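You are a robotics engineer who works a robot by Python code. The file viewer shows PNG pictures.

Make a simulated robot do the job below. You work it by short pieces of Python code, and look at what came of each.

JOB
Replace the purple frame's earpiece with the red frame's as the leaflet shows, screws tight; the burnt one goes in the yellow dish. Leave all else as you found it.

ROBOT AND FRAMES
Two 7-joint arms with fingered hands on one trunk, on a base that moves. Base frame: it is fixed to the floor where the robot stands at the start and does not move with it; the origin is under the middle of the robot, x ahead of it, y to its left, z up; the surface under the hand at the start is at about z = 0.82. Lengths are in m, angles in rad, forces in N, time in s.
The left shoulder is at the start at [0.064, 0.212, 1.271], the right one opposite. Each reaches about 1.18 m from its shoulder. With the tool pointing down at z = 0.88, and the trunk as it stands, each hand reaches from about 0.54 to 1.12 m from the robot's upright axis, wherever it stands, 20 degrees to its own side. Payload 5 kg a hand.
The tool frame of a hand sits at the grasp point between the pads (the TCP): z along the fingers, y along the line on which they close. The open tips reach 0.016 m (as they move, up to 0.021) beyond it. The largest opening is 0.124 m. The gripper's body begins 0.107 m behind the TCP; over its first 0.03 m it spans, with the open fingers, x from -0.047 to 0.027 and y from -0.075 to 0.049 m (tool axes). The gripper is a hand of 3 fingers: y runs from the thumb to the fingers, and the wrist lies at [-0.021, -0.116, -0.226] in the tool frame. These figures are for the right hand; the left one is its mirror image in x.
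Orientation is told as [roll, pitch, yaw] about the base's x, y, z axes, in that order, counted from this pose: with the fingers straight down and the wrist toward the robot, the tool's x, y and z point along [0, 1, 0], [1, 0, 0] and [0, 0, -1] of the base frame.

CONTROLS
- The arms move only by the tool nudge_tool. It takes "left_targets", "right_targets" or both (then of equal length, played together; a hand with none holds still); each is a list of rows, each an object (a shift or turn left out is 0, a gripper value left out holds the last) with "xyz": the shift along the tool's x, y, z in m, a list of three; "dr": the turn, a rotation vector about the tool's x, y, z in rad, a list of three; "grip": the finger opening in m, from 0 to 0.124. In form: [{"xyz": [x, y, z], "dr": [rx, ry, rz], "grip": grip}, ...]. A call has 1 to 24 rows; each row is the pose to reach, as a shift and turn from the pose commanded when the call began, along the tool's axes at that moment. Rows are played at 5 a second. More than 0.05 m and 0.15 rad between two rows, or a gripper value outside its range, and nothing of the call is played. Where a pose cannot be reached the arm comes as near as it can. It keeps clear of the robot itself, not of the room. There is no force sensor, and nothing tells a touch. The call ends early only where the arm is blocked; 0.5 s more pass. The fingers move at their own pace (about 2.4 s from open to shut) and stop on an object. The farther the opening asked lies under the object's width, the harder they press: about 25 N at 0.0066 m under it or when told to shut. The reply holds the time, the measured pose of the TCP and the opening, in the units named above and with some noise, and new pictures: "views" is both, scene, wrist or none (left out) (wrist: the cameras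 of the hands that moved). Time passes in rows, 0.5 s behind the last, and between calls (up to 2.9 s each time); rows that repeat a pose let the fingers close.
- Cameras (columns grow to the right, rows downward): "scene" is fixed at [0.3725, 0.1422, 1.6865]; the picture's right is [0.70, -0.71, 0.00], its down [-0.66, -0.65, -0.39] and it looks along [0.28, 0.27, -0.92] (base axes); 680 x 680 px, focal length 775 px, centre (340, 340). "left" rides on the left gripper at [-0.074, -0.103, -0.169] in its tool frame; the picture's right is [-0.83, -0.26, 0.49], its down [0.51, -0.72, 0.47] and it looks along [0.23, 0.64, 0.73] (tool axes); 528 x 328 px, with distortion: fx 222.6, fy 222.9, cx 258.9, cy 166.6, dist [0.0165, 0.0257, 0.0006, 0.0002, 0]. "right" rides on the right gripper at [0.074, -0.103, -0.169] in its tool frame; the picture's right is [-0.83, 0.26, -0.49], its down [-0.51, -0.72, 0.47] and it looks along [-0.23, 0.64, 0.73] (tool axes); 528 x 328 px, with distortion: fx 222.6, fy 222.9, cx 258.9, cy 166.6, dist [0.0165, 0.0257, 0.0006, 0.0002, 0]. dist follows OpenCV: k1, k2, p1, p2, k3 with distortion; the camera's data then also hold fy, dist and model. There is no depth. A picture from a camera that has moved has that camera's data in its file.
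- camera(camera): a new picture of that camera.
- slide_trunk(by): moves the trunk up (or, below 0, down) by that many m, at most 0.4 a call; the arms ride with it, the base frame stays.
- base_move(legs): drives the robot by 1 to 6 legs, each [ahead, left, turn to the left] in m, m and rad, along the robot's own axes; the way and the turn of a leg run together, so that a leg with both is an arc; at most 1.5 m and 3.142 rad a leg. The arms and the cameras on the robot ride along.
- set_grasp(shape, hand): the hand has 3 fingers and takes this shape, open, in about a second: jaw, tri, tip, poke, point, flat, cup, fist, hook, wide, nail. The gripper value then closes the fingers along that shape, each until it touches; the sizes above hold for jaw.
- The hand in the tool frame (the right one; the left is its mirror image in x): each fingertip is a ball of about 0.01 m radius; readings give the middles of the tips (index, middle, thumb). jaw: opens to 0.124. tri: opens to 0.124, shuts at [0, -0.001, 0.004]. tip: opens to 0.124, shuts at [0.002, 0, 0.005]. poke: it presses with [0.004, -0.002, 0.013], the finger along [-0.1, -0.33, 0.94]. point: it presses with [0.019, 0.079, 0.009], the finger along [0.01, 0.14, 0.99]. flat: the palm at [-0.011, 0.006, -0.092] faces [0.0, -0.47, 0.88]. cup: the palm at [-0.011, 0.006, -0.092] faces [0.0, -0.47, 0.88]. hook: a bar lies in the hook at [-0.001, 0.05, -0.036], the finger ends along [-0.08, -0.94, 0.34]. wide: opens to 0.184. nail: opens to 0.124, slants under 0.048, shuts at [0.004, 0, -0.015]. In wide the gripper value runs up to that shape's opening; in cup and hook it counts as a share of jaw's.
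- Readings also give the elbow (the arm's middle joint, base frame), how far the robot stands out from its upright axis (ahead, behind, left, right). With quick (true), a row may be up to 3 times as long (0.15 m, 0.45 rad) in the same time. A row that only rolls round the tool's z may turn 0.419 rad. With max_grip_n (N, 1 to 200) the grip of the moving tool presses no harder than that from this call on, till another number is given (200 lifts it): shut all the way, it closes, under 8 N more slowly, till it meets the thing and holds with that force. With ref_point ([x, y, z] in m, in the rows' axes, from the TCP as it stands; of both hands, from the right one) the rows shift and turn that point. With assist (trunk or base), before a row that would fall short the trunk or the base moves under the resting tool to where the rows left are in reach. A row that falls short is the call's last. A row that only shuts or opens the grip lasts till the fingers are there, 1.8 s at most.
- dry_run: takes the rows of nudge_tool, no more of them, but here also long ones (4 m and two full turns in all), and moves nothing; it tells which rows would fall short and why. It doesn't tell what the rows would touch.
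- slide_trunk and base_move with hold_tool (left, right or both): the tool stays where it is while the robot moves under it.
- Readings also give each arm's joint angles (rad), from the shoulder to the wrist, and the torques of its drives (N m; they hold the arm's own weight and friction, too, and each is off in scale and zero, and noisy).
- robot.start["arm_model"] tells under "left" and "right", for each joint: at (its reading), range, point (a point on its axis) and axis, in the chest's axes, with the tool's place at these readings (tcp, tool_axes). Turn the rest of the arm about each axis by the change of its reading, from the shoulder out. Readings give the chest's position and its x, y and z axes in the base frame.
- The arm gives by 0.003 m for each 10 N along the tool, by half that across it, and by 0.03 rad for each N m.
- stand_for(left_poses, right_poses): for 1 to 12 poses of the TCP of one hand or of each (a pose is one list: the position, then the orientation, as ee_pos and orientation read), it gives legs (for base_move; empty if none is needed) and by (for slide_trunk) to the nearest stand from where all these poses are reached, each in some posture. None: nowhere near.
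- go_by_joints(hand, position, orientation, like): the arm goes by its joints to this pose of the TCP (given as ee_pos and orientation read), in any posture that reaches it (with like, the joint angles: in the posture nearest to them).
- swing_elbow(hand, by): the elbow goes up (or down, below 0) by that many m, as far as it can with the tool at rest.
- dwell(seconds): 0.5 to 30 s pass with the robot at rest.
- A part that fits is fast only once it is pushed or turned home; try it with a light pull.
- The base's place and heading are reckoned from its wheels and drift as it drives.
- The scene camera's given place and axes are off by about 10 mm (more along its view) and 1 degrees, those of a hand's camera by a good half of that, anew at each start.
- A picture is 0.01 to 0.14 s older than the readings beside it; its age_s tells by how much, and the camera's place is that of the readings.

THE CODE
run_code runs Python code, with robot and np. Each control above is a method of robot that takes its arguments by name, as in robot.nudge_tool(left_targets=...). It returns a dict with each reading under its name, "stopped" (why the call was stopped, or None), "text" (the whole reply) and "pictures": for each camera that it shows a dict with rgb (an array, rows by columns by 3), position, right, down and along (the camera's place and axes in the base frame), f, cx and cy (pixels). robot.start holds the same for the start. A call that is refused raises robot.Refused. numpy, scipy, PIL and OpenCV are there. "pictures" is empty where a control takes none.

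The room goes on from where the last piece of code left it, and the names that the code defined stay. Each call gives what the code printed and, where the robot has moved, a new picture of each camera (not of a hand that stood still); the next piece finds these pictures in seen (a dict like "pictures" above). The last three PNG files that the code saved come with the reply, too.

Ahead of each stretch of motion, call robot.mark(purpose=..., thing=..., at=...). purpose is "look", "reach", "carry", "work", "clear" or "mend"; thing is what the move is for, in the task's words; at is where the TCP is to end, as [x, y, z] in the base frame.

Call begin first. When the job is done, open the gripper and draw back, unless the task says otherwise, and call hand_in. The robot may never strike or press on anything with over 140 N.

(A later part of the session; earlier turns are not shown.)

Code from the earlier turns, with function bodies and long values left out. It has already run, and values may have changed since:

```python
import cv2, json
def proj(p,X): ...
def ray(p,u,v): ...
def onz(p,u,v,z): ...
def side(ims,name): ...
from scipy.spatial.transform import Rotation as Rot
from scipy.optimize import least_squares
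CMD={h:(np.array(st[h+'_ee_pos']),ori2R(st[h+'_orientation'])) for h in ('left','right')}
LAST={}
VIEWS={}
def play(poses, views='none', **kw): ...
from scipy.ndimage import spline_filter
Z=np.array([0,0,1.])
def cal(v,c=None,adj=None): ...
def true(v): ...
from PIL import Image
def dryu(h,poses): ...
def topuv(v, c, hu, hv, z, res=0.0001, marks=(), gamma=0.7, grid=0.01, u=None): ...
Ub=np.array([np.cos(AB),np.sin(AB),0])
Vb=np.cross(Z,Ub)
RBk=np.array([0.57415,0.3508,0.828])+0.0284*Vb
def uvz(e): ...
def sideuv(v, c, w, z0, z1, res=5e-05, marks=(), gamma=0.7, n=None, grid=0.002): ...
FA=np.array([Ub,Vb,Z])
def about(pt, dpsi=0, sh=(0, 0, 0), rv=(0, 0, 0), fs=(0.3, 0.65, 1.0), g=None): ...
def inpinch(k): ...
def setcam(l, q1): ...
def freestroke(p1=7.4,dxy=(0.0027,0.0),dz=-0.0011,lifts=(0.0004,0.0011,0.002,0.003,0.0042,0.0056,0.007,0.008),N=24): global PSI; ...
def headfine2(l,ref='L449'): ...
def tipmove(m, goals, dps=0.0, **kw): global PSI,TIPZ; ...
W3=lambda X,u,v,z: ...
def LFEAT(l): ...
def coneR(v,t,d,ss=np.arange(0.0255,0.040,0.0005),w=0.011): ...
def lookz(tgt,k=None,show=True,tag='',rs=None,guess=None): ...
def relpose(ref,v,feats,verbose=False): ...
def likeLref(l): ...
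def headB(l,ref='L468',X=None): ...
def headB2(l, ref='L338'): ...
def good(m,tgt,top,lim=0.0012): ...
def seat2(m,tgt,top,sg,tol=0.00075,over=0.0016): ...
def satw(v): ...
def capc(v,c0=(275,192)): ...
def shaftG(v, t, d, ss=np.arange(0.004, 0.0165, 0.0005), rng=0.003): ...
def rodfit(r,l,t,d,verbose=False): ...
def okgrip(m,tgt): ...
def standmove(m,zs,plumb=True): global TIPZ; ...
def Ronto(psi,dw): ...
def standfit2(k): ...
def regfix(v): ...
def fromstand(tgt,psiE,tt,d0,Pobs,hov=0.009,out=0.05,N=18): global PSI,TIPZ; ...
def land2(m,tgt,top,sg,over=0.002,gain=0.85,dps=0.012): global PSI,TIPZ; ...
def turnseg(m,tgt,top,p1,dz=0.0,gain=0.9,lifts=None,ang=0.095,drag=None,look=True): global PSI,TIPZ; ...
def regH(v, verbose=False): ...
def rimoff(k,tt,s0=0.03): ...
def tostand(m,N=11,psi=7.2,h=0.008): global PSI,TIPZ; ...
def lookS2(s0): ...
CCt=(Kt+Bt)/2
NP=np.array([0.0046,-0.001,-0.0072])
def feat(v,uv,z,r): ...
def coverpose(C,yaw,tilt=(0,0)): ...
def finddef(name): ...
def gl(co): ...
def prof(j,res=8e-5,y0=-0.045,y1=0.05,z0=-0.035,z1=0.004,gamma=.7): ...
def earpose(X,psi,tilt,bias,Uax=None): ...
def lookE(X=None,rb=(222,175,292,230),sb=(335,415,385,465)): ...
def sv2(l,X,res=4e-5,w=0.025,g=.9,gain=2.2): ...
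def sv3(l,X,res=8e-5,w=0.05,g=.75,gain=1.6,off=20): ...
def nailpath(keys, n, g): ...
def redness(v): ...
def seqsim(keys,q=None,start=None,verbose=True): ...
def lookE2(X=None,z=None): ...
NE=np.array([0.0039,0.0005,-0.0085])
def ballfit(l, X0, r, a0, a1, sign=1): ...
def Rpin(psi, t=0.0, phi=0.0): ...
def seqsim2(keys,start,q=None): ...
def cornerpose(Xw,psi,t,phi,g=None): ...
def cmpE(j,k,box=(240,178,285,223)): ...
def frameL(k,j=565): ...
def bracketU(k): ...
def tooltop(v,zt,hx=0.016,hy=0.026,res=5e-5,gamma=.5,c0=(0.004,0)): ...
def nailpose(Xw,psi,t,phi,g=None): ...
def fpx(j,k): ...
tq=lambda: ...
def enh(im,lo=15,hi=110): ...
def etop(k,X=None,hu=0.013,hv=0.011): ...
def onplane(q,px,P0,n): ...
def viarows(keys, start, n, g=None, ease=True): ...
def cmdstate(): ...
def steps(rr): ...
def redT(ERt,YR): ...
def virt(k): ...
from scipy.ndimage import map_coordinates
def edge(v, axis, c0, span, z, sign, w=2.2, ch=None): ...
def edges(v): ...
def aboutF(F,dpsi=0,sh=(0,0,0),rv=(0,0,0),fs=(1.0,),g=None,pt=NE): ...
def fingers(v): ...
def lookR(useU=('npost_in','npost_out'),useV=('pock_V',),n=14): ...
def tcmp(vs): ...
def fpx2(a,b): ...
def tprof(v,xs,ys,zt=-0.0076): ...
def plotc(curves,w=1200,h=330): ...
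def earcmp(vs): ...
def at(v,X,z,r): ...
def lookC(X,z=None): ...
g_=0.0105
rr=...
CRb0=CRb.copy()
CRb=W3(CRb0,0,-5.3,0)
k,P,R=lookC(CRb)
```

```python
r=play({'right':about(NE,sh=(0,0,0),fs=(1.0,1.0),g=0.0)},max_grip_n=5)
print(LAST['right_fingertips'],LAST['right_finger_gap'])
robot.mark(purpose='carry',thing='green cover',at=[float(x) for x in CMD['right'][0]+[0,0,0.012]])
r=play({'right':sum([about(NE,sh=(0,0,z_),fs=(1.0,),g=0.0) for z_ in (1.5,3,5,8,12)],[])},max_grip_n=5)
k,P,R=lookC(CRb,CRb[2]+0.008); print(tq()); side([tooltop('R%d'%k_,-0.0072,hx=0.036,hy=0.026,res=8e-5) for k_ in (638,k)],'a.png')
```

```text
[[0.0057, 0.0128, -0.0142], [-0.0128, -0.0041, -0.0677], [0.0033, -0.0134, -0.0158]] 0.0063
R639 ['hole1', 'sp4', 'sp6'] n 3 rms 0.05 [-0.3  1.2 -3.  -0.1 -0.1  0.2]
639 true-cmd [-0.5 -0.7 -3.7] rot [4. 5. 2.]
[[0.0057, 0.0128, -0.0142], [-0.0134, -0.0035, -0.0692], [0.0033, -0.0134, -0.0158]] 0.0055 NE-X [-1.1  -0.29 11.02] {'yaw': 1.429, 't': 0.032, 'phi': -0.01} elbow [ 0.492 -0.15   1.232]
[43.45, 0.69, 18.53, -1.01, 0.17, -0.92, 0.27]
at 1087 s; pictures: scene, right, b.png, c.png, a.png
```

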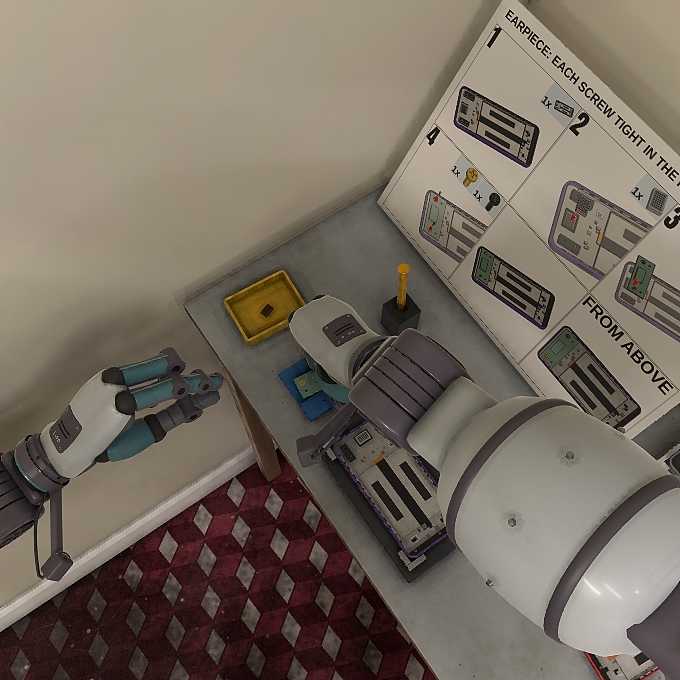

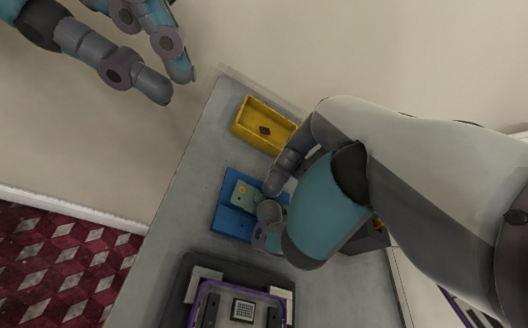

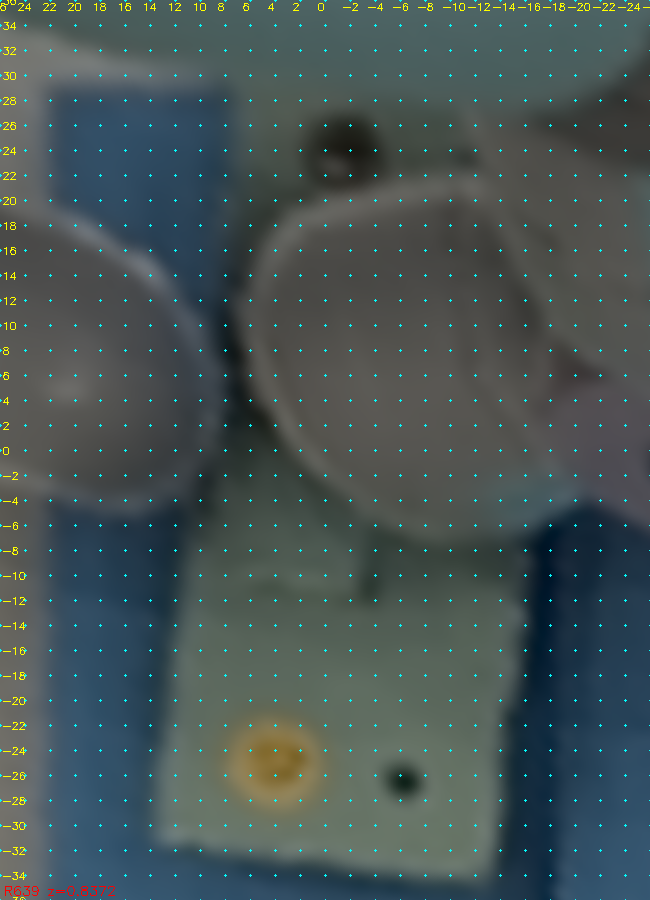

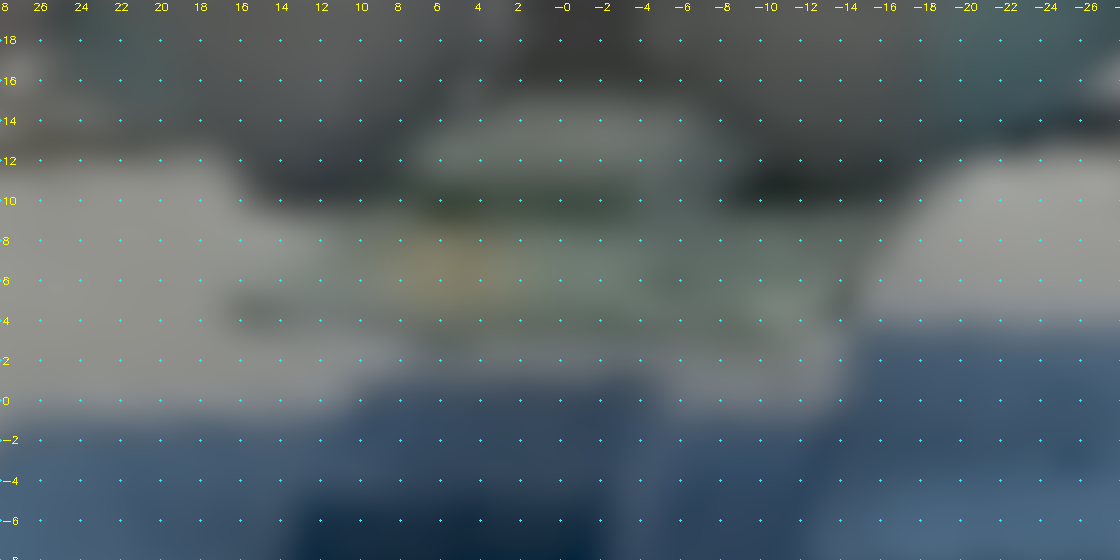

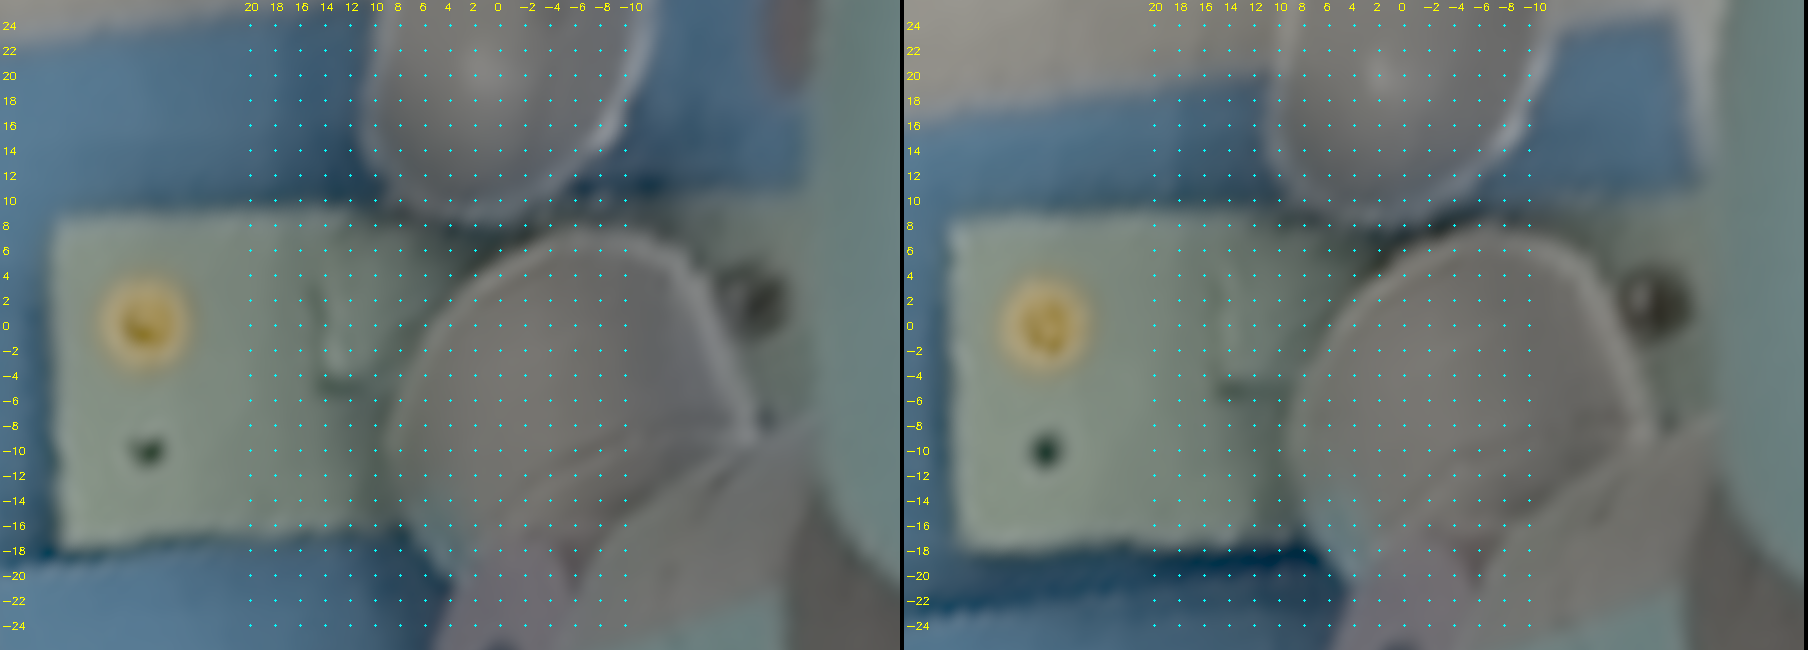

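```python
def tooltgt(v,uv,zt,n=None):
    # tool coordinates of the point seen at uv on the tool plane through (NP x,y, zt) with normal n
    q=cal(v); P_,R_=true(v); d=R_.T@ray(q,*uv); o=R_.T@(q['position']-P_); n=np.array([0,0,1.]) if n is None else n
    return o+d*((np.array([NP[0],NP[1],zt])-o)@n)/(d@n)
def covfeat(v,zt=-0.0072,n=None):
    P_,R_=true(v); out={}
    for nm,x_,r_ in (('ring',(0.0285,0.0),0.005),('hole',(0.0285,-0.010),0.0025),('black',(-0.020,0.0019),0.0042)):
        X_=P_+R_@np.r_[x_,zt]; uv=feat(v,proj(cal(v),X_),X_[2],r_); out[nm]=uv
    return out
Rpick=true('R638')[1]; nC=-Rpick.T@Z
for v in ('R637','R638','R639'):
    f_=covfeat(v); print(v,{k_:(np.round(u_,2).tolist(),np.round(tooltgt(v,u_,-0.0072,nC)*1e3,2).tolist()) for k_,u_ in f_.items()})
for v in ('R630','R636','R637','R638','R639'):
    print(v,uvz(at(v,W3(CCt,-23.5,0.5,0),0.8405,0.002)-CCt),uvz(at(v,W3(CCt,24.3,0.5,0),0.8405,0.002)-CCt))
Xn,(ps_,t_,ph_)=cmdstate(); print(Xn,ps_,t_,ph_)
bias=np.array([0.0005,-0.0007,-0.0027]); st=cmdstate()
psiF=st[1][0]+0.1238
Xf=W3(CCt,0.5,0.3-1.05+0.2,8+2.0)
rr=viarows([(W3(CRb,0,-10,30),(ps_+0.02,t_,ph_)),(W3(Xf,0,12,10),(psiF-0.015,t_,ph_)),(Xf,(psiF,t_,ph_))],st,12,g=0.0); steps(rr); print(dryu('right',rr))
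robot.mark(purpose='carry',thing='green cover',at=[float(x) for x in rr[-1][0]])
r=play({'right':rr},max_grip_n=5)
k,P,R=lookC(CCt,CCt[2]); print(tq()); side([tooltop('R%d'%k_,-0.0072,hx=0.040,hy=0.032,res=9e-5) for k_ in (530,k)],'a.png')
f_=covfeat('R%d'%k); print({k_:(np.round(u_,2).tolist(),np.round(tooltgt('R%d'%k,u_,-0.0072,nC)*1e3,2).tolist()) for k_,u_ in f_.items()})
```

```text
R637 {'ring': ([241.97, 189.01], [28.74, 0.35, -6.91]), 'hole': ([238.89, 197.86], [28.53, -9.81, -7.25]), 'black': ([283.63, 211.52], [-19.55, 1.46, -7.36])}
R638 {'ring': ([242.1, 189.35], [28.52, 0.08, -6.92]), 'hole': ([239.17, 198.45], [28.09, -10.21, -7.27]), 'black': ([284.34, 211.68], [-20.37, 1.72, -7.36])}
R639 {'ring': ([241.89, 189.21], [28.75, 0.1, -6.92]), 'hole': ([238.69, 198.06], [28.64, -10.09, -7.26]), 'black': ([284.12, 211.99], [-20.19, 1.26, -7.38])}
R630 [-23.5    0.4   -1.18] [24.48 -1.18 -1.18]
R636 [-23.39   0.55  -1.18] [24.18  0.38 -1.18]
R637 [-23.26  -0.39  -1.18] [24.36  2.99 -1.18]
R638 [-23.29  -0.04  -1.18] [24.67 -0.38 -1.18]
R639 [-23.55   0.43  -1.18] [24.21  0.25 -1.18]
[0.5803 0.3757 0.8412] 7.523125504154206 0.029742111856027605 -0.0035806169363279683
rows 12 max step 0.015 0.019
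every row is in reach
R640 ['hole1', 'sp4', 'sp6'] n 3 rms 0.18 [-0.8  1.1 -1.4 -0.  -0.1 -0.2]
640 true-cmd [-0.  -0.8 -1.3] rot [ 5.  6. -1.]
[[0.0057, 0.0128, -0.0142], [-0.0134, -0.0035, -0.0692], [0.0026, -0.0143, -0.0166]] 0.0054 NE-X [ 0.08 -0.75 11.42] {'yaw': 1.55, 't': 0.034, 'phi': -0.011} elbow [ 0.489 -0.235  1.252]
[43.44, 0.27, 19.89, -1.29, 0.3, -1.23, 0.31]
{'ring': ([241.44, 191.04], [28.54, -1.94, -6.99]), 'hole': ([236.06, 195.37], [31.85, -8.94, -7.19]), 'black': ([284.64, 210.8], [-20.51, 2.83, -7.33])}
at 1090 s; pictures: scene, right, b.png, c.png, a.png
```

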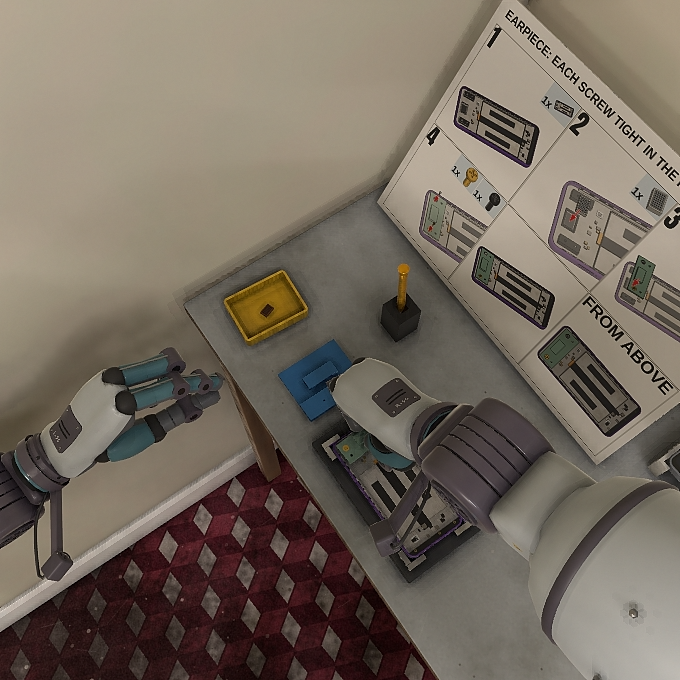

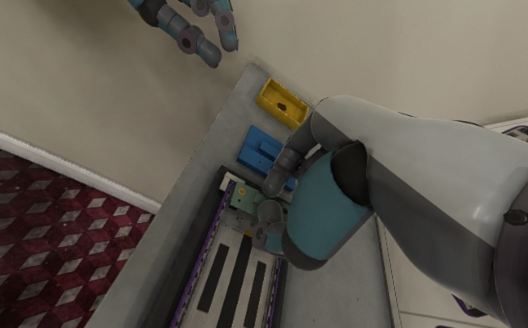

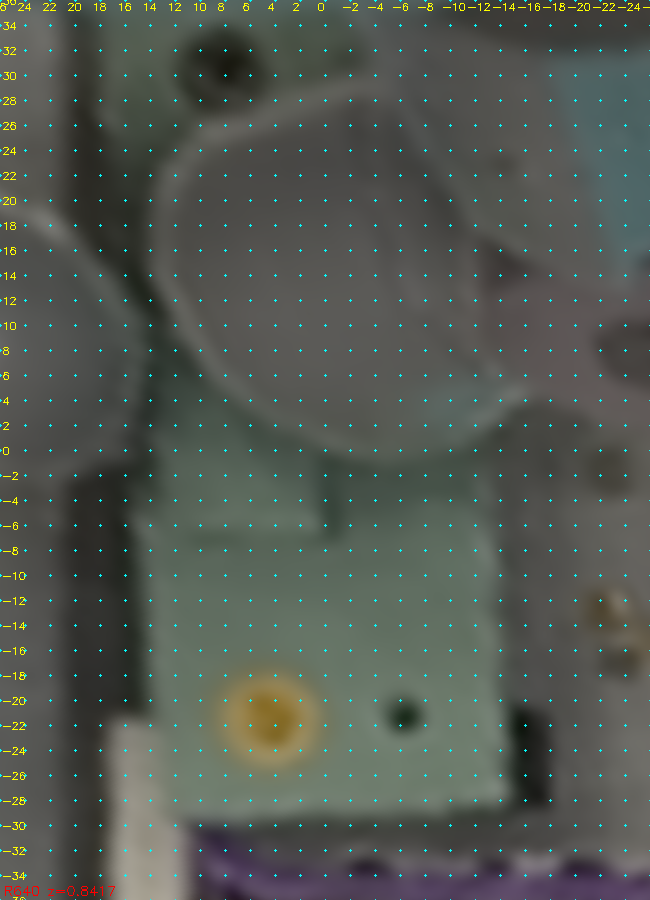

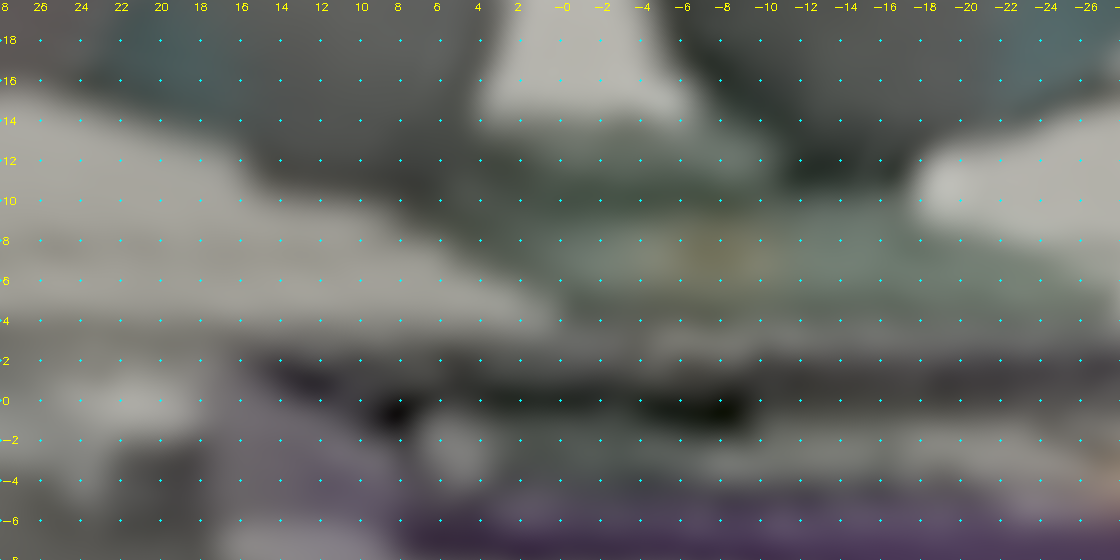

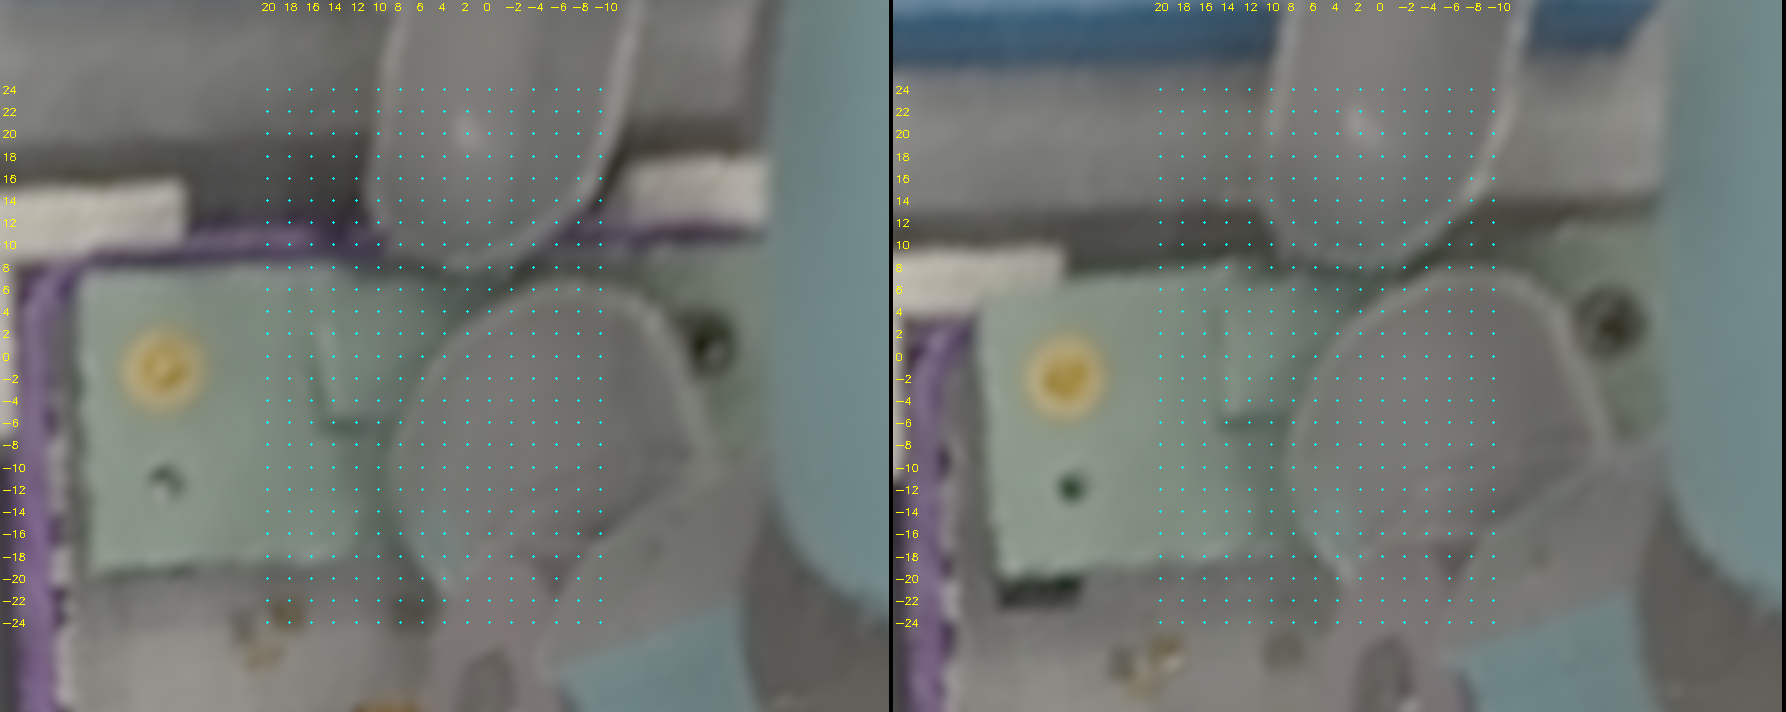

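```python
def lumedge(v,X0,X1,nrm,sign,n=9,w=1.6,ch=None):
    # offsets (mm) along the world direction nrm of an edge near the segment X0..X1; returns pixel places
    q=cal(v); im=VIEWS[v]['fl']; im=im.mean(2) if ch is None else im@np.array(ch); a=np.arange(-w,w,0.04); f=np.linspace(0,1,n)
    X=(X0+(X1-X0)*f[:,None])[None]+1e-3*a[:,None,None]*nrm; uv=proj(q,X); pr=map_coordinates(im,[uv[...,1],uv[...,0]],order=3).mean(1); g=sign*np.gradient(pr); i=g.argmax(); m=(g>0.5*g[i])&(np.abs(a-a[i])<1.2); wg=(g-0.5*g[i])*m
    o=(a*wg).sum()/wg.sum(); return proj(q,(X0+X1)/2+1e-3*o*nrm),o,g[i]
def cpt(x,u,v,z=0): return CCt+x[:3]@FA+(Rot.from_rotvec(x[3:]).apply(np.array([u,v,z])*1e-3))@FA
def cax(x,i): return Rot.from_rotvec(x[3:]).as_matrix()[:,i]@FA
def covobs(v,x):
    o={}
    for nm,p_,r_ in (('ring',(-24,0,0),0.005),('hole',(-24,-10,-0.3),0.0025),('black',(24,0,0),0.0042)):
        X_=cpt(x,*p_); o[nm]=('p',p_,feat(v,proj(cal(v),X_),X_[2],r_))
    for nm,p0,p1,ax_,sg in (('Vp',(-21,9.4,0),(-14,9.4,0),1,-1),('nearA',(-31,0,-1.2),(-31,6,-1.2),0,1),('nearB',(-31,-14,-1.2),(-31,-7,-1.2),0,1),('Vm',(-28,-16.7,-1.2),(-22,-16.7,-1.2),1,1)):
        uv,of,g=lumedge(v,cpt(x,*p0),cpt(x,*p1),cax(x,ax_),sg); o[nm]=('e',(np.array(p0)+p1)/2,uv,ax_,of,g)
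    return o
def outline(v,x,sc=14,pad=8,gamma=.6):
    q=cal(v); L_=[]
    for z_ in (0,-1.2): L_.append([cpt(x,*c,z_) for c in ((-31,9.4),(31,9.4),(31,-16.7),(-31,-16.7),(-31,9.4))])
    for z_ in (0,3): L_.append([cpt(x,*c,z_) for c in ((-11,4.9),(11,4.9),(11,-7),(-11,-7),(-11,4.9))])
    for c in ((-24,0,3.5),(24,0,3.5),(-24,-10,1.2),(24,-10,1.2)): L_.append([cpt(x,c[0]+c[2]*np.cos(a),c[1]+c[2]*np.sin(a),0) for a in np.linspace(0,6.3,20)])
    UV=[proj(q,np.array(l)) for l in L_]; al=np.vstack(UV); x0,y0=np.floor(al.min(0)-pad).astype(int); x1,y1=np.ceil(al.max(0)+pad).astype(int)
    im=cv2.resize(VIEWS[v]['fl'][y0:y1,x0:x1].astype(np.float32),None,fx=sc,fy=sc,interpolation=cv2.INTER_LANCZOS4); im=np.ascontiguousarray((np.clip(im/255,0,1)**gamma*255).astype(np.uint8))
    for u_ in UV: cv2.polylines(im,[np.round(((u_-[x0,y0])+0.5)*sc*16).astype(np.int32)],False,(255,0,0),1,cv2.LINE_AA,4)
    return im
# reference: the cover lying level on its rest (R637, R638)
xr=np.r_[FA@(W3(CRb,-0.9,1.0,0)-CCt),0,0,-0.124]
for v in ('R637','R638'):
    o=covobs(v,xr)
    for nm,e in o.items():
        Xw=onz(cal(v),*e[2],0.8292+e[1][2]*1e-3); print(v,nm,np.round(Rot.from_rotvec(xr[3:]).inv().apply(FA@(Xw-CCt)-xr[:3])*1e3,2),np.round(e[4:],2))
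x0_=np.array([0,0.0003,0.0095,0,0,0.05]); side([outline('R640',x0_,12),outline('L640',x0_,18)],'a.png')
```

```text
R637 ring [-23.8    0.14   0.  ] []
R637 hole [-23.67  -9.93  -0.3 ] []
R637 black [24.98  0.48  0.  ] []
R637 Vp [-17.5    9.21   0.  ] [-0.19  0.86]
R637 nearA [-30.76   3.    -1.2 ] [0.24 1.03]
R637 nearB [-30.79 -10.5   -1.2 ] [0.21 1.46]
R637 Vm [-25.   -16.71  -1.2 ] [-0.01  1.29]
R638 ring [-23.9   -0.26   0.  ] []
R638 hole [-23.57 -10.43  -0.3 ] []
R638 black [25.31  0.52  0.  ] []
R638 Vp [-17.5    8.94   0.  ] [-0.46  0.86]
R638 nearA [-30.73   3.    -1.2 ] [0.27 1.05]
R638 nearB [-30.59 -10.5   -1.2 ] [0.41 1.47]
R638 Vm [-25.   -16.95  -1.2 ] [-0.25  1.09]
at 1090 s; pictures: none, as the robot has not moved
```

```python
a_=outline('R640',x0_,10); b_=outline('L640',x0_,16); print(a_.shape,b_.shape)
Image.fromarray(a_).save('a.png'); Image.fromarray(b_).save('b.png')
```

```text
(660, 770, 3) (400, 960, 3)
at 1090 s; pictures: a.png, b.png
```

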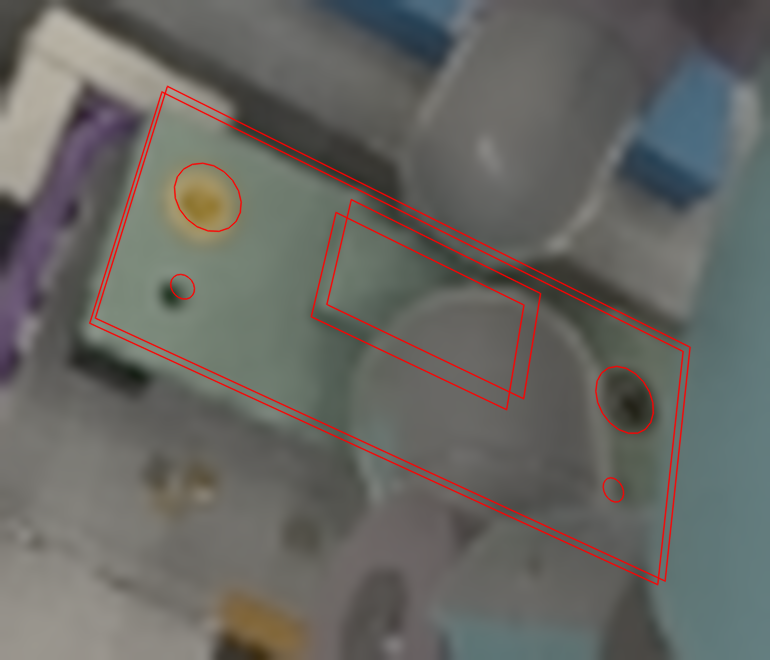

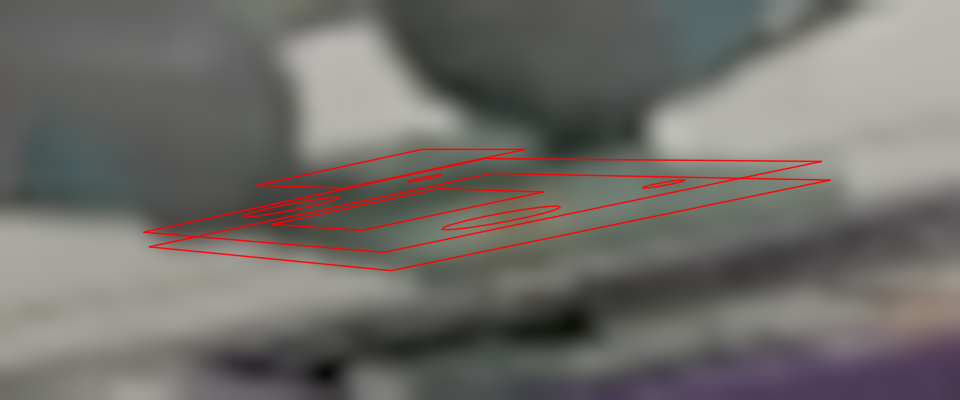

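```python
def pxedge(v,X0,X1,Xin,sign,w=2.0,n=11,ch=None):
    # edge near the segment; sign +1: brighter on the inner side (toward Xin). gives pixel place and the inward normal
    q=cal(v); im=VIEWS[v]['fl']; im=im.mean(2) if ch is None else im@np.array(ch); uv=proj(q,X0+(X1-X0)*np.linspace(0,1,n)[:,None]); d=uv[-1]-uv[0]; d/=np.linalg.norm(d); nr=np.array([-d[1],d[0]]); c=uv[n//2]
    if (proj(q,Xin)-c)@nr<0: nr=-nr
    a=np.arange(-w,w,0.04); P_=uv[None]+a[:,None,None]*nr; pr=map_coordinates(im,[P_[...,1],P_[...,0]],order=3).mean(1); g=sign*np.gradient(pr); i=g.argmax(); m=(g>0.5*g[i])&(np.abs(a-a[i])<1.3); wg=(g-0.5*g[i])*m
    o=(a*wg).sum()/wg.sum(); return c+o*nr,nr,o,g[i]/0.04
ER=[('Vp',(-21,9.4,0),(-14,9.4,0),1),('nearA',(-31,0,-1.2),(-31,6,-1.2),1),('nearB',(-31,-14,-1.2),(-31,-7,-1.2),1),('Vm',(-28,-16.7,-1.2),(-22,-16.7,-1.2),1)]
EL=[('LVp',(-26,9.4,-1.2),(-8,9.4,-1.2),-1),('LVm',(-28,-16.7,0),(-12,-16.7,0),-1)]
def covfit(k,x,useL=True,EL_=None,prior=None,it=2,verbose=True,ER_=None):
    v='R%d'%k; l='L%d'%k
    for _ in range(it):
        O=[]
        for nm,p_,r_,w_ in (('ring',(-23.9,0.0,0),0.005,1),('hole',(-23.7,-10.1,-0.3),0.0025,1),('black',(24.5,0,0.9),0.0042,0.6)):
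            X_=cpt(x,*p_); O.append((nm,v,p_,feat(v,proj(cal(v),X_),X_[2],r_),None,w_))
        for vv,EE in ((v,ER if ER_ is None else ER_),(l,(EL if EL_ is None else EL_) if useL else [])):
            for nm,p0,p1,sg in EE:
                uv,nr,o,g=pxedge(vv,cpt(x,*p0),cpt(x,*p1),cpt(x,0,-3,-0.6),sg); O.append((nm,vv,(np.array(p0)+p1)/2,uv,nr,1.0))
        def res(y):
            r=[]
            for nm,vv,p_,uv,nr,w_ in O:
                d=proj(cal(vv),cpt(y,*p_))-uv; r+=list(d*w_/0.15) if nr is None else [d@nr*w_/0.2]
            return np.r_[r,prior(y) if prior else []]
        s=least_squares(res,x,x_scale=[1e-3]*3+[1e-2]*3); x=s.x
    if verbose:
        print(k,'cover',np.round(x[:3]*1e3,2),np.round(x[3:],3),'res',np.round(s.fun,1).tolist()); C_=np.linalg.inv(s.jac.T@s.jac); print('  sd',np.round(np.sqrt(np.diag(C_))*1e3,2))
    return x
def pinchprior(k):
    P_,R_=true('R%d'%k)
    return lambda y:[((R_.T@(cpt(y,0,-1,0)-P_))[2]+0.0070)/0.0005]
x0_=np.array([-0.0003,-0.0003,0.009,0,-0.05,0.05])
xc=covfit(640,x0_,prior=pinchprior(640)); xc2=covfit(640,x0_,useL=False,prior=pinchprior(640))
for k_ in (529,530,531): covfit(k_,np.zeros(6),useL=False,prior=pinchprior(k_))
for k_ in (637,638): covfit(k_,xr,useL=False,prior=pinchprior(k_))
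Image.fromarray(outline('R640',xc,10)).save('a.png'); Image.fromarray(outline('L640',xc,16)).save('b.png'); Image.fromarray(outline('L530',np.zeros(6),16)).save('c.png')
```

```text
640 cover [-0.47 -0.84  9.61] [ 0.001 -0.026  0.046] res [-0.4, 0.3, 0.4, 1.7, 0.3, 0.4, -1.3, -0.5, -0.8, 1.5, -0.2, -0.2, 0.6]
  sd [ 0.09  0.16  0.2  10.37  9.94  6.59]
640 cover [-0.52 -0.93  9.71] [-0.006 -0.024  0.046] res [-0.5, 0.3, 0.5, 1.6, 0.2, 0.4, -1.1, -0.7, -0.7, 1.7, 0.3]
  sd [ 0.21  0.35  0.46 17.5  12.85  7.53]
529 cover [-0.34 -1.18  0.34] [ 0.009  0.011 -0.021] res [-1.9, 1.9, 0.5, 1.3, -0.3, 0.3, -2.4, 0.6, -1.0, 2.5, -0.2]
  sd [ 0.22  0.34  0.47 18.27 12.92  7.35]
530 cover [-0.06 -0.57  0.59] [-0.035 -0.    -0.006] res [1.3, 0.9, -0.3, 1.6, -0.3, -0.3, -0.5, -0.8, -1.5, 2.0, -0.1]
  sd [ 0.22  0.34  0.47 17.2  12.67  7.39]
531 cover [-0.05 -0.53  0.54] [-0.034  0.    -0.006] res [1.3, 0.9, -0.3, 1.6, -0.3, -0.3, -0.5, -0.8, -1.5, 2.0, -0.1]
  sd [ 0.22  0.34  0.47 17.21 12.66  7.38]
637 cover [  5.04  90.13 -11.36] [-0.016  0.017 -0.12 ] res [-0.2, 0.1, 0.7, 0.8, 0.4, 0.5, -0.8, -1.2, -0.5, 0.6, 0.5]
  sd [ 0.25  0.33  0.46 16.63 12.32  7.62]
638 cover [  5.32  90.24 -11.77] [-0.017  0.004 -0.118] res [0.7, 0.8, 0.8, -0.2, -0.0, 0.0, -0.3, -1.0, -1.1, -0.2, 0.3]
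  sd [ 0.25  0.33  0.46 16.79 12.51  7.67]
at 1090 s; pictures: a.png, b.png, c.png
```

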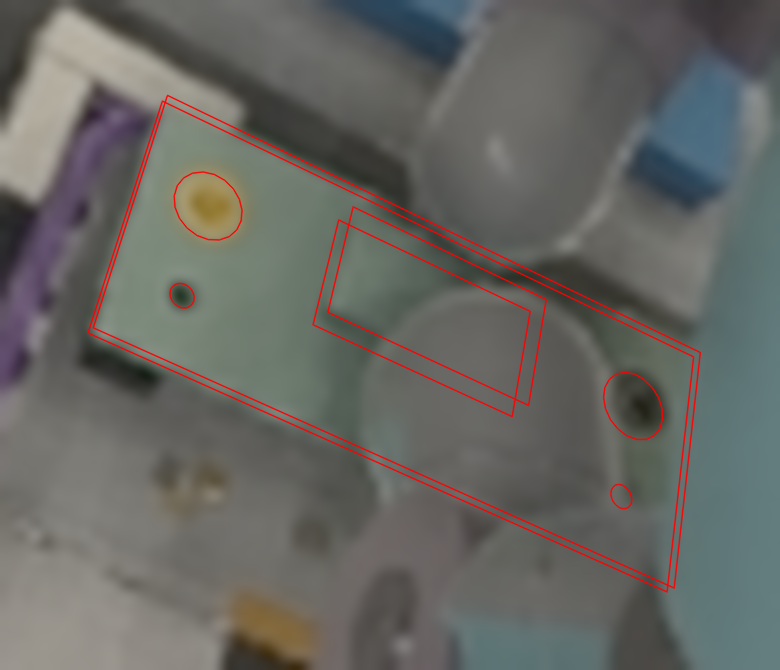

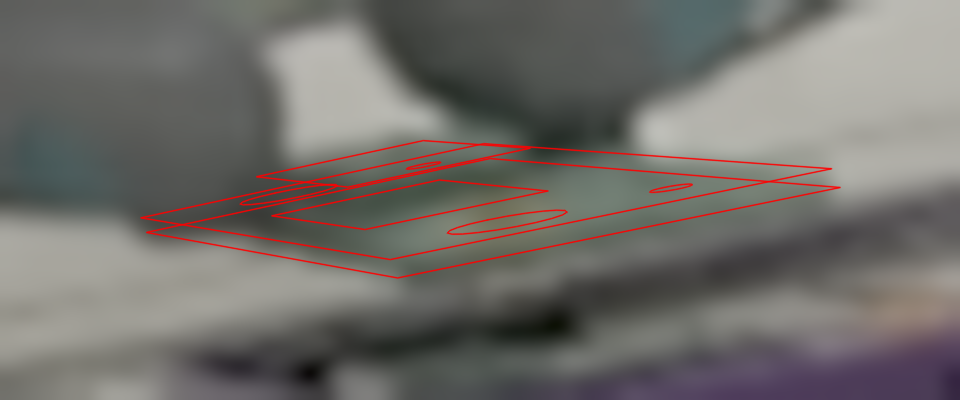

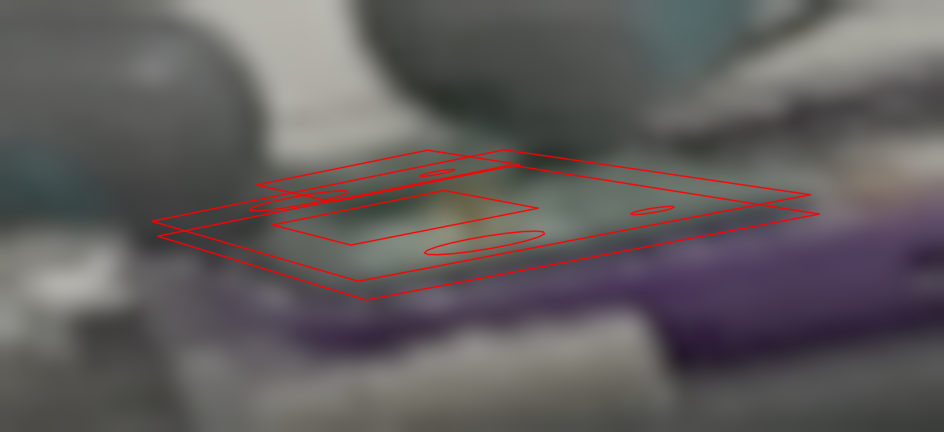

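```python
def pxshift(va,vb,X,hw=16,hh=7):
    # pixel shift of the patch round world point X from view va to vb, beyond what the calibrations foretell
    ua=proj(cal(va),X); ub=proj(cal(vb),X); A=VIEWS[va]['fl'].mean(2); B=VIEWS[vb]['fl'].mean(2); dx,dy=np.meshgrid(np.arange(-hw,hw+.1,.5),np.arange(-hh,hh+.1,.5))
    a=map_coordinates(A,[ua[1]+dy,ua[0]+dx],order=3); a=(a-a.mean())/a.std()
    def f(s):
        b=map_coordinates(B,[ub[1]+dy+s[1],ub[0]+dx+s[0]],order=3); return ((b-b.mean())/b.std()-a).ravel()
    s=least_squares(f,[0,0],diff_step=None,x_scale=1,loss='soft_l1',f_scale=0.3); return s.x,np.sqrt((s.fun**2).mean())
for X_ in (W3(CCt,-36,5,-9),W3(CCt,-36,-25,-9),W3(CCt,-36,-60,-7),W3(RBk,-40,-25,-3)):
    print(np.round(uvz(X_-CCt)),[np.round(np.r_[pxshift('L530',v_,X_,12,4)],2).tolist() for v_ in ('L533','L538','L629','L640')])
def cropL(v,X,sc=14,hw=34,hh=13):
    c=proj(cal(v),X); xs=np.arange(-hw,hw,1/sc); ys=np.arange(-hh,hh,1/sc); gx,gy=np.meshgrid(xs,ys); im=cv2.remap(VIEWS[v]['fl'].astype(np.float32),(gx+c[0]).astype(np.float32),(gy+c[1]).astype(np.float32),cv2.INTER_LANCZOS4); return np.ascontiguousarray((np.clip(im/255,0,1)**.6*255).astype(np.uint8))
side([np.vstack([sideuv(v_,W3(CCt,-31,0,0),0.030,-0.012,0.016,res=6e-5,grid=0.002,gamma=.6) for v_ in ('L530','L640')])],'a.png')
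```

```text
[-36.   5.  -9.] [[-0.04, -0.19, 0.21], [-0.43, 0.03, 0.15], [-0.44, 0.22, 0.14], [-0.28, -0.1, 0.19]]
[-36. -25.  -9.] [[-0.35, 0.11, 0.2], [-0.42, 0.21, 0.26], [-1.99, 0.64, 0.4], [-0.64, 0.05, 0.33]]
[-36. -60.  -7.] [[-1.62, 0.31, 0.11], [-0.52, 0.14, 0.14], [-0.88, 0.43, 0.17], [1.18, -0.34, 0.16]]
[-34.  68. -17.] [[-0.03, 0.03, 0.11], [0.61, -0.02, 0.44], [-0.2, 0.58, 0.34], [-0.18, 0.09, 0.12]]
at 1090 s; pictures: a.png
```

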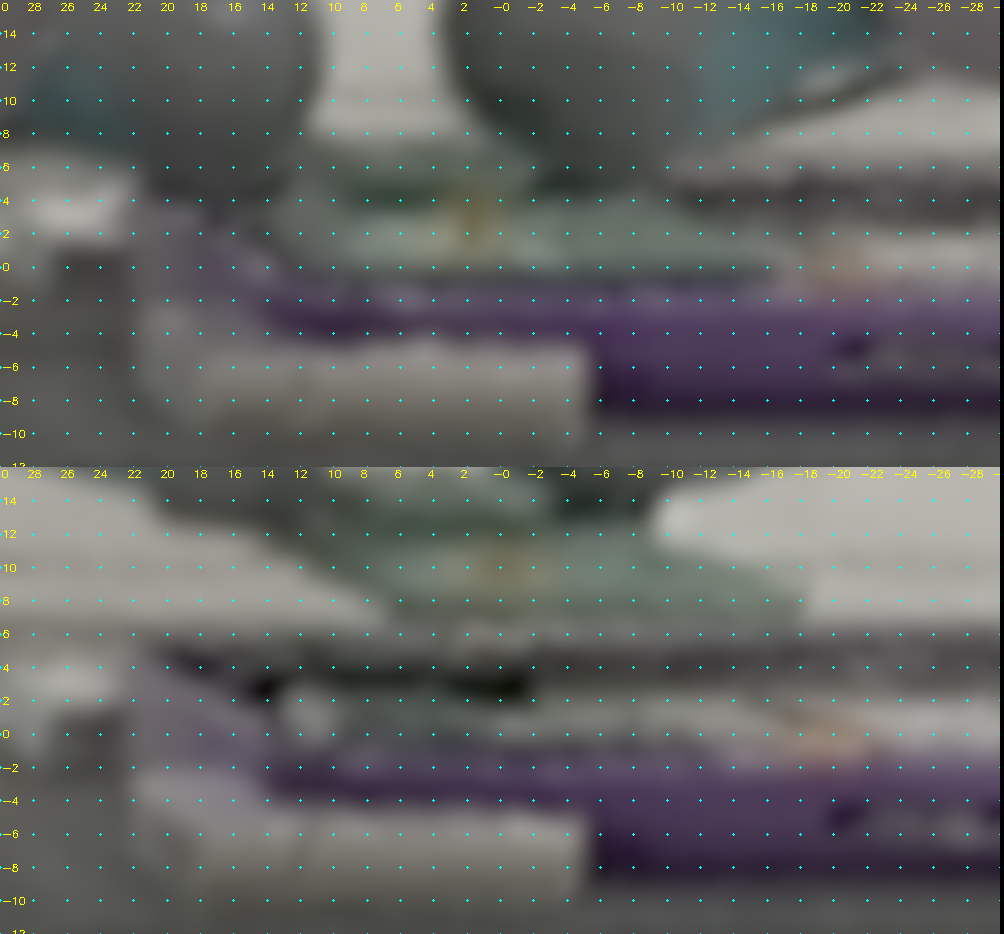

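```python
def patch(v,X,hu,hv,d=(0,0),res=0.25):
    a,b=np.meshgrid(np.arange(-hu,hu+.01,res),np.arange(-hv,hv+.01,res),indexing='ij'); uv=proj(cal(v),X+1e-3*((a+d[0])[...,None]*Ub+(b+d[1])[...,None]*Vb)); im=VIEWS[v]['fl']
    p=np.stack([map_coordinates(im[...,c],[uv[...,1],uv[...,0]],order=3) for c in range(3)],-1) if False else None
    if 'spl3' not in VIEWS[v]: VIEWS[v]['spl3']=[spline_filter(im[...,c].astype(float),3) for c in range(3)]
    return np.stack([map_coordinates(s_,[uv[...,1],uv[...,0]],order=3,prefilter=False) for s_ in VIEWS[v]['spl3']],-1)
from scipy.ndimage import spline_filter
def wshift(va,vb,X,hu,hv,x0=(0,0)):
    def nz(p):
        p=np.log(np.clip(p,1,None)); n0,n1=p.shape[:2]; A=np.c_[np.ones(n0*n1),np.repeat(np.linspace(-1,1,n0),n1),np.tile(np.linspace(-1,1,n1),n0)]; p=p.reshape(-1,3); p=p-A@np.linalg.lstsq(A,p,rcond=None)[0]; return p/p.std()
    a=nz(patch(va,X,hu,hv)); best=None
    for s0 in [(x0[0]+i,x0[1]+j) for i in(-1,0,1) for j in(-1,0,1)]:
        c=((nz(patch(vb,X,hu,hv,s0))-a)**2).mean()
        if best is None or c<best[0]: best=(c,s0)
    s=least_squares(lambda d:(nz(patch(vb,X,hu,hv,d))-a).ravel(),np.array(best[1],float),diff_step=None,x_scale=1,loss='soft_l1',f_scale=0.5); return np.round(np.r_[s.x,np.sqrt((s.fun**2).mean())],2)
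side([topuv(v_,W3(CCt,0,-20,0),0.046,0.045,0.8375,res=1.1e-4,u=Ub,grid=0.005,gamma=.6) for v_ in ('R530','R640')],'a.png')
```

```text
at 1090 s; pictures: a.png
```

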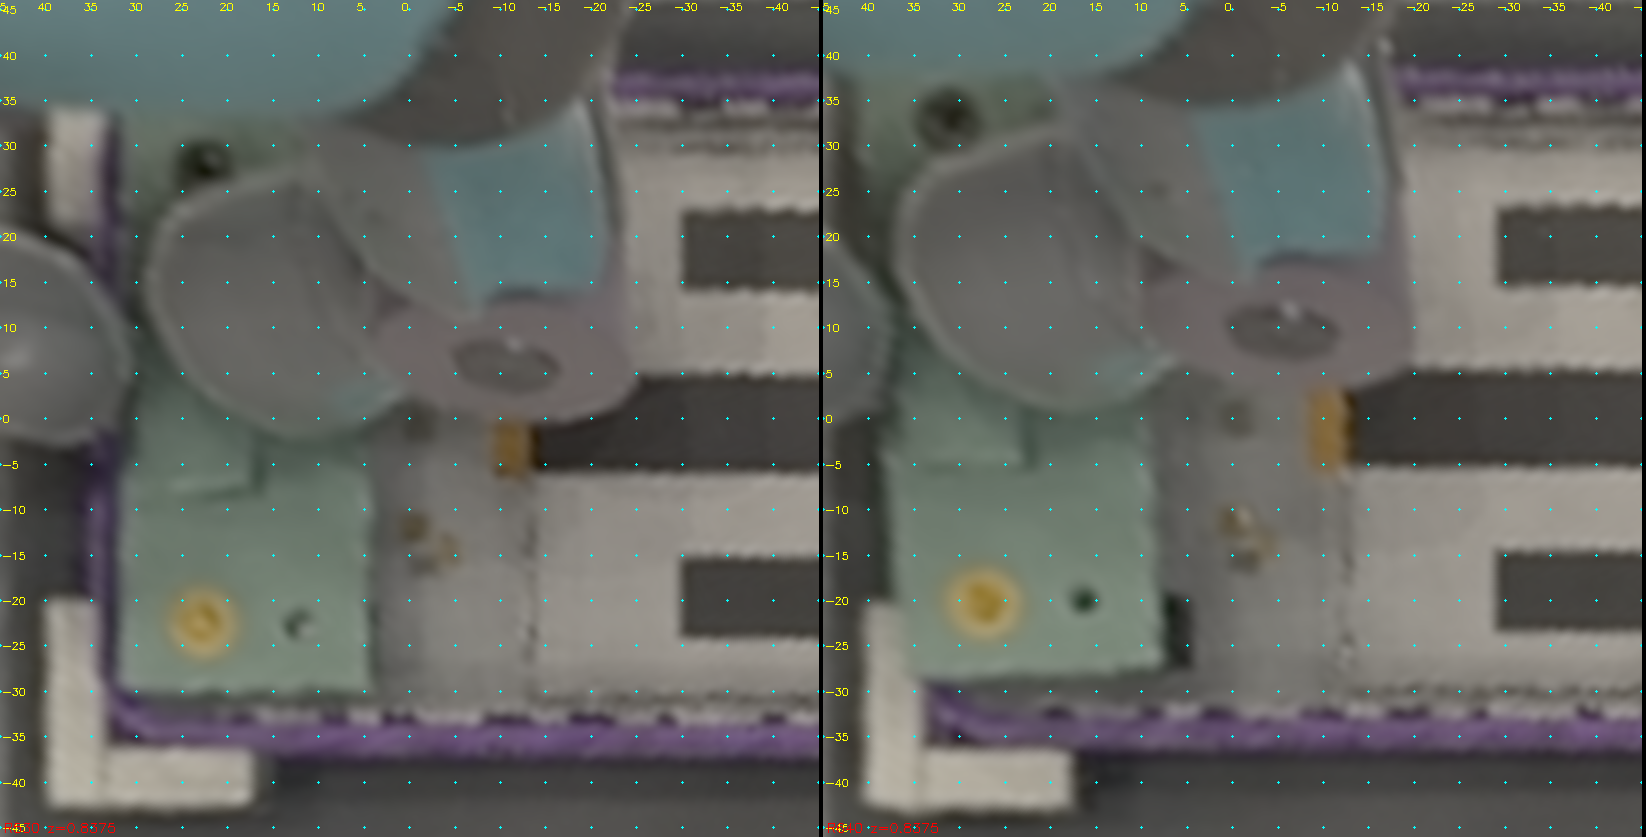

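```python
Image.fromarray(topuv('R530',W3(CCt,0,-60,0),0.046,0.085,0.840,res=1.4e-4,u=Ub,grid=0.005,gamma=.6)).save('a.png')
```

```text
at 1090 s; pictures: a.png
```

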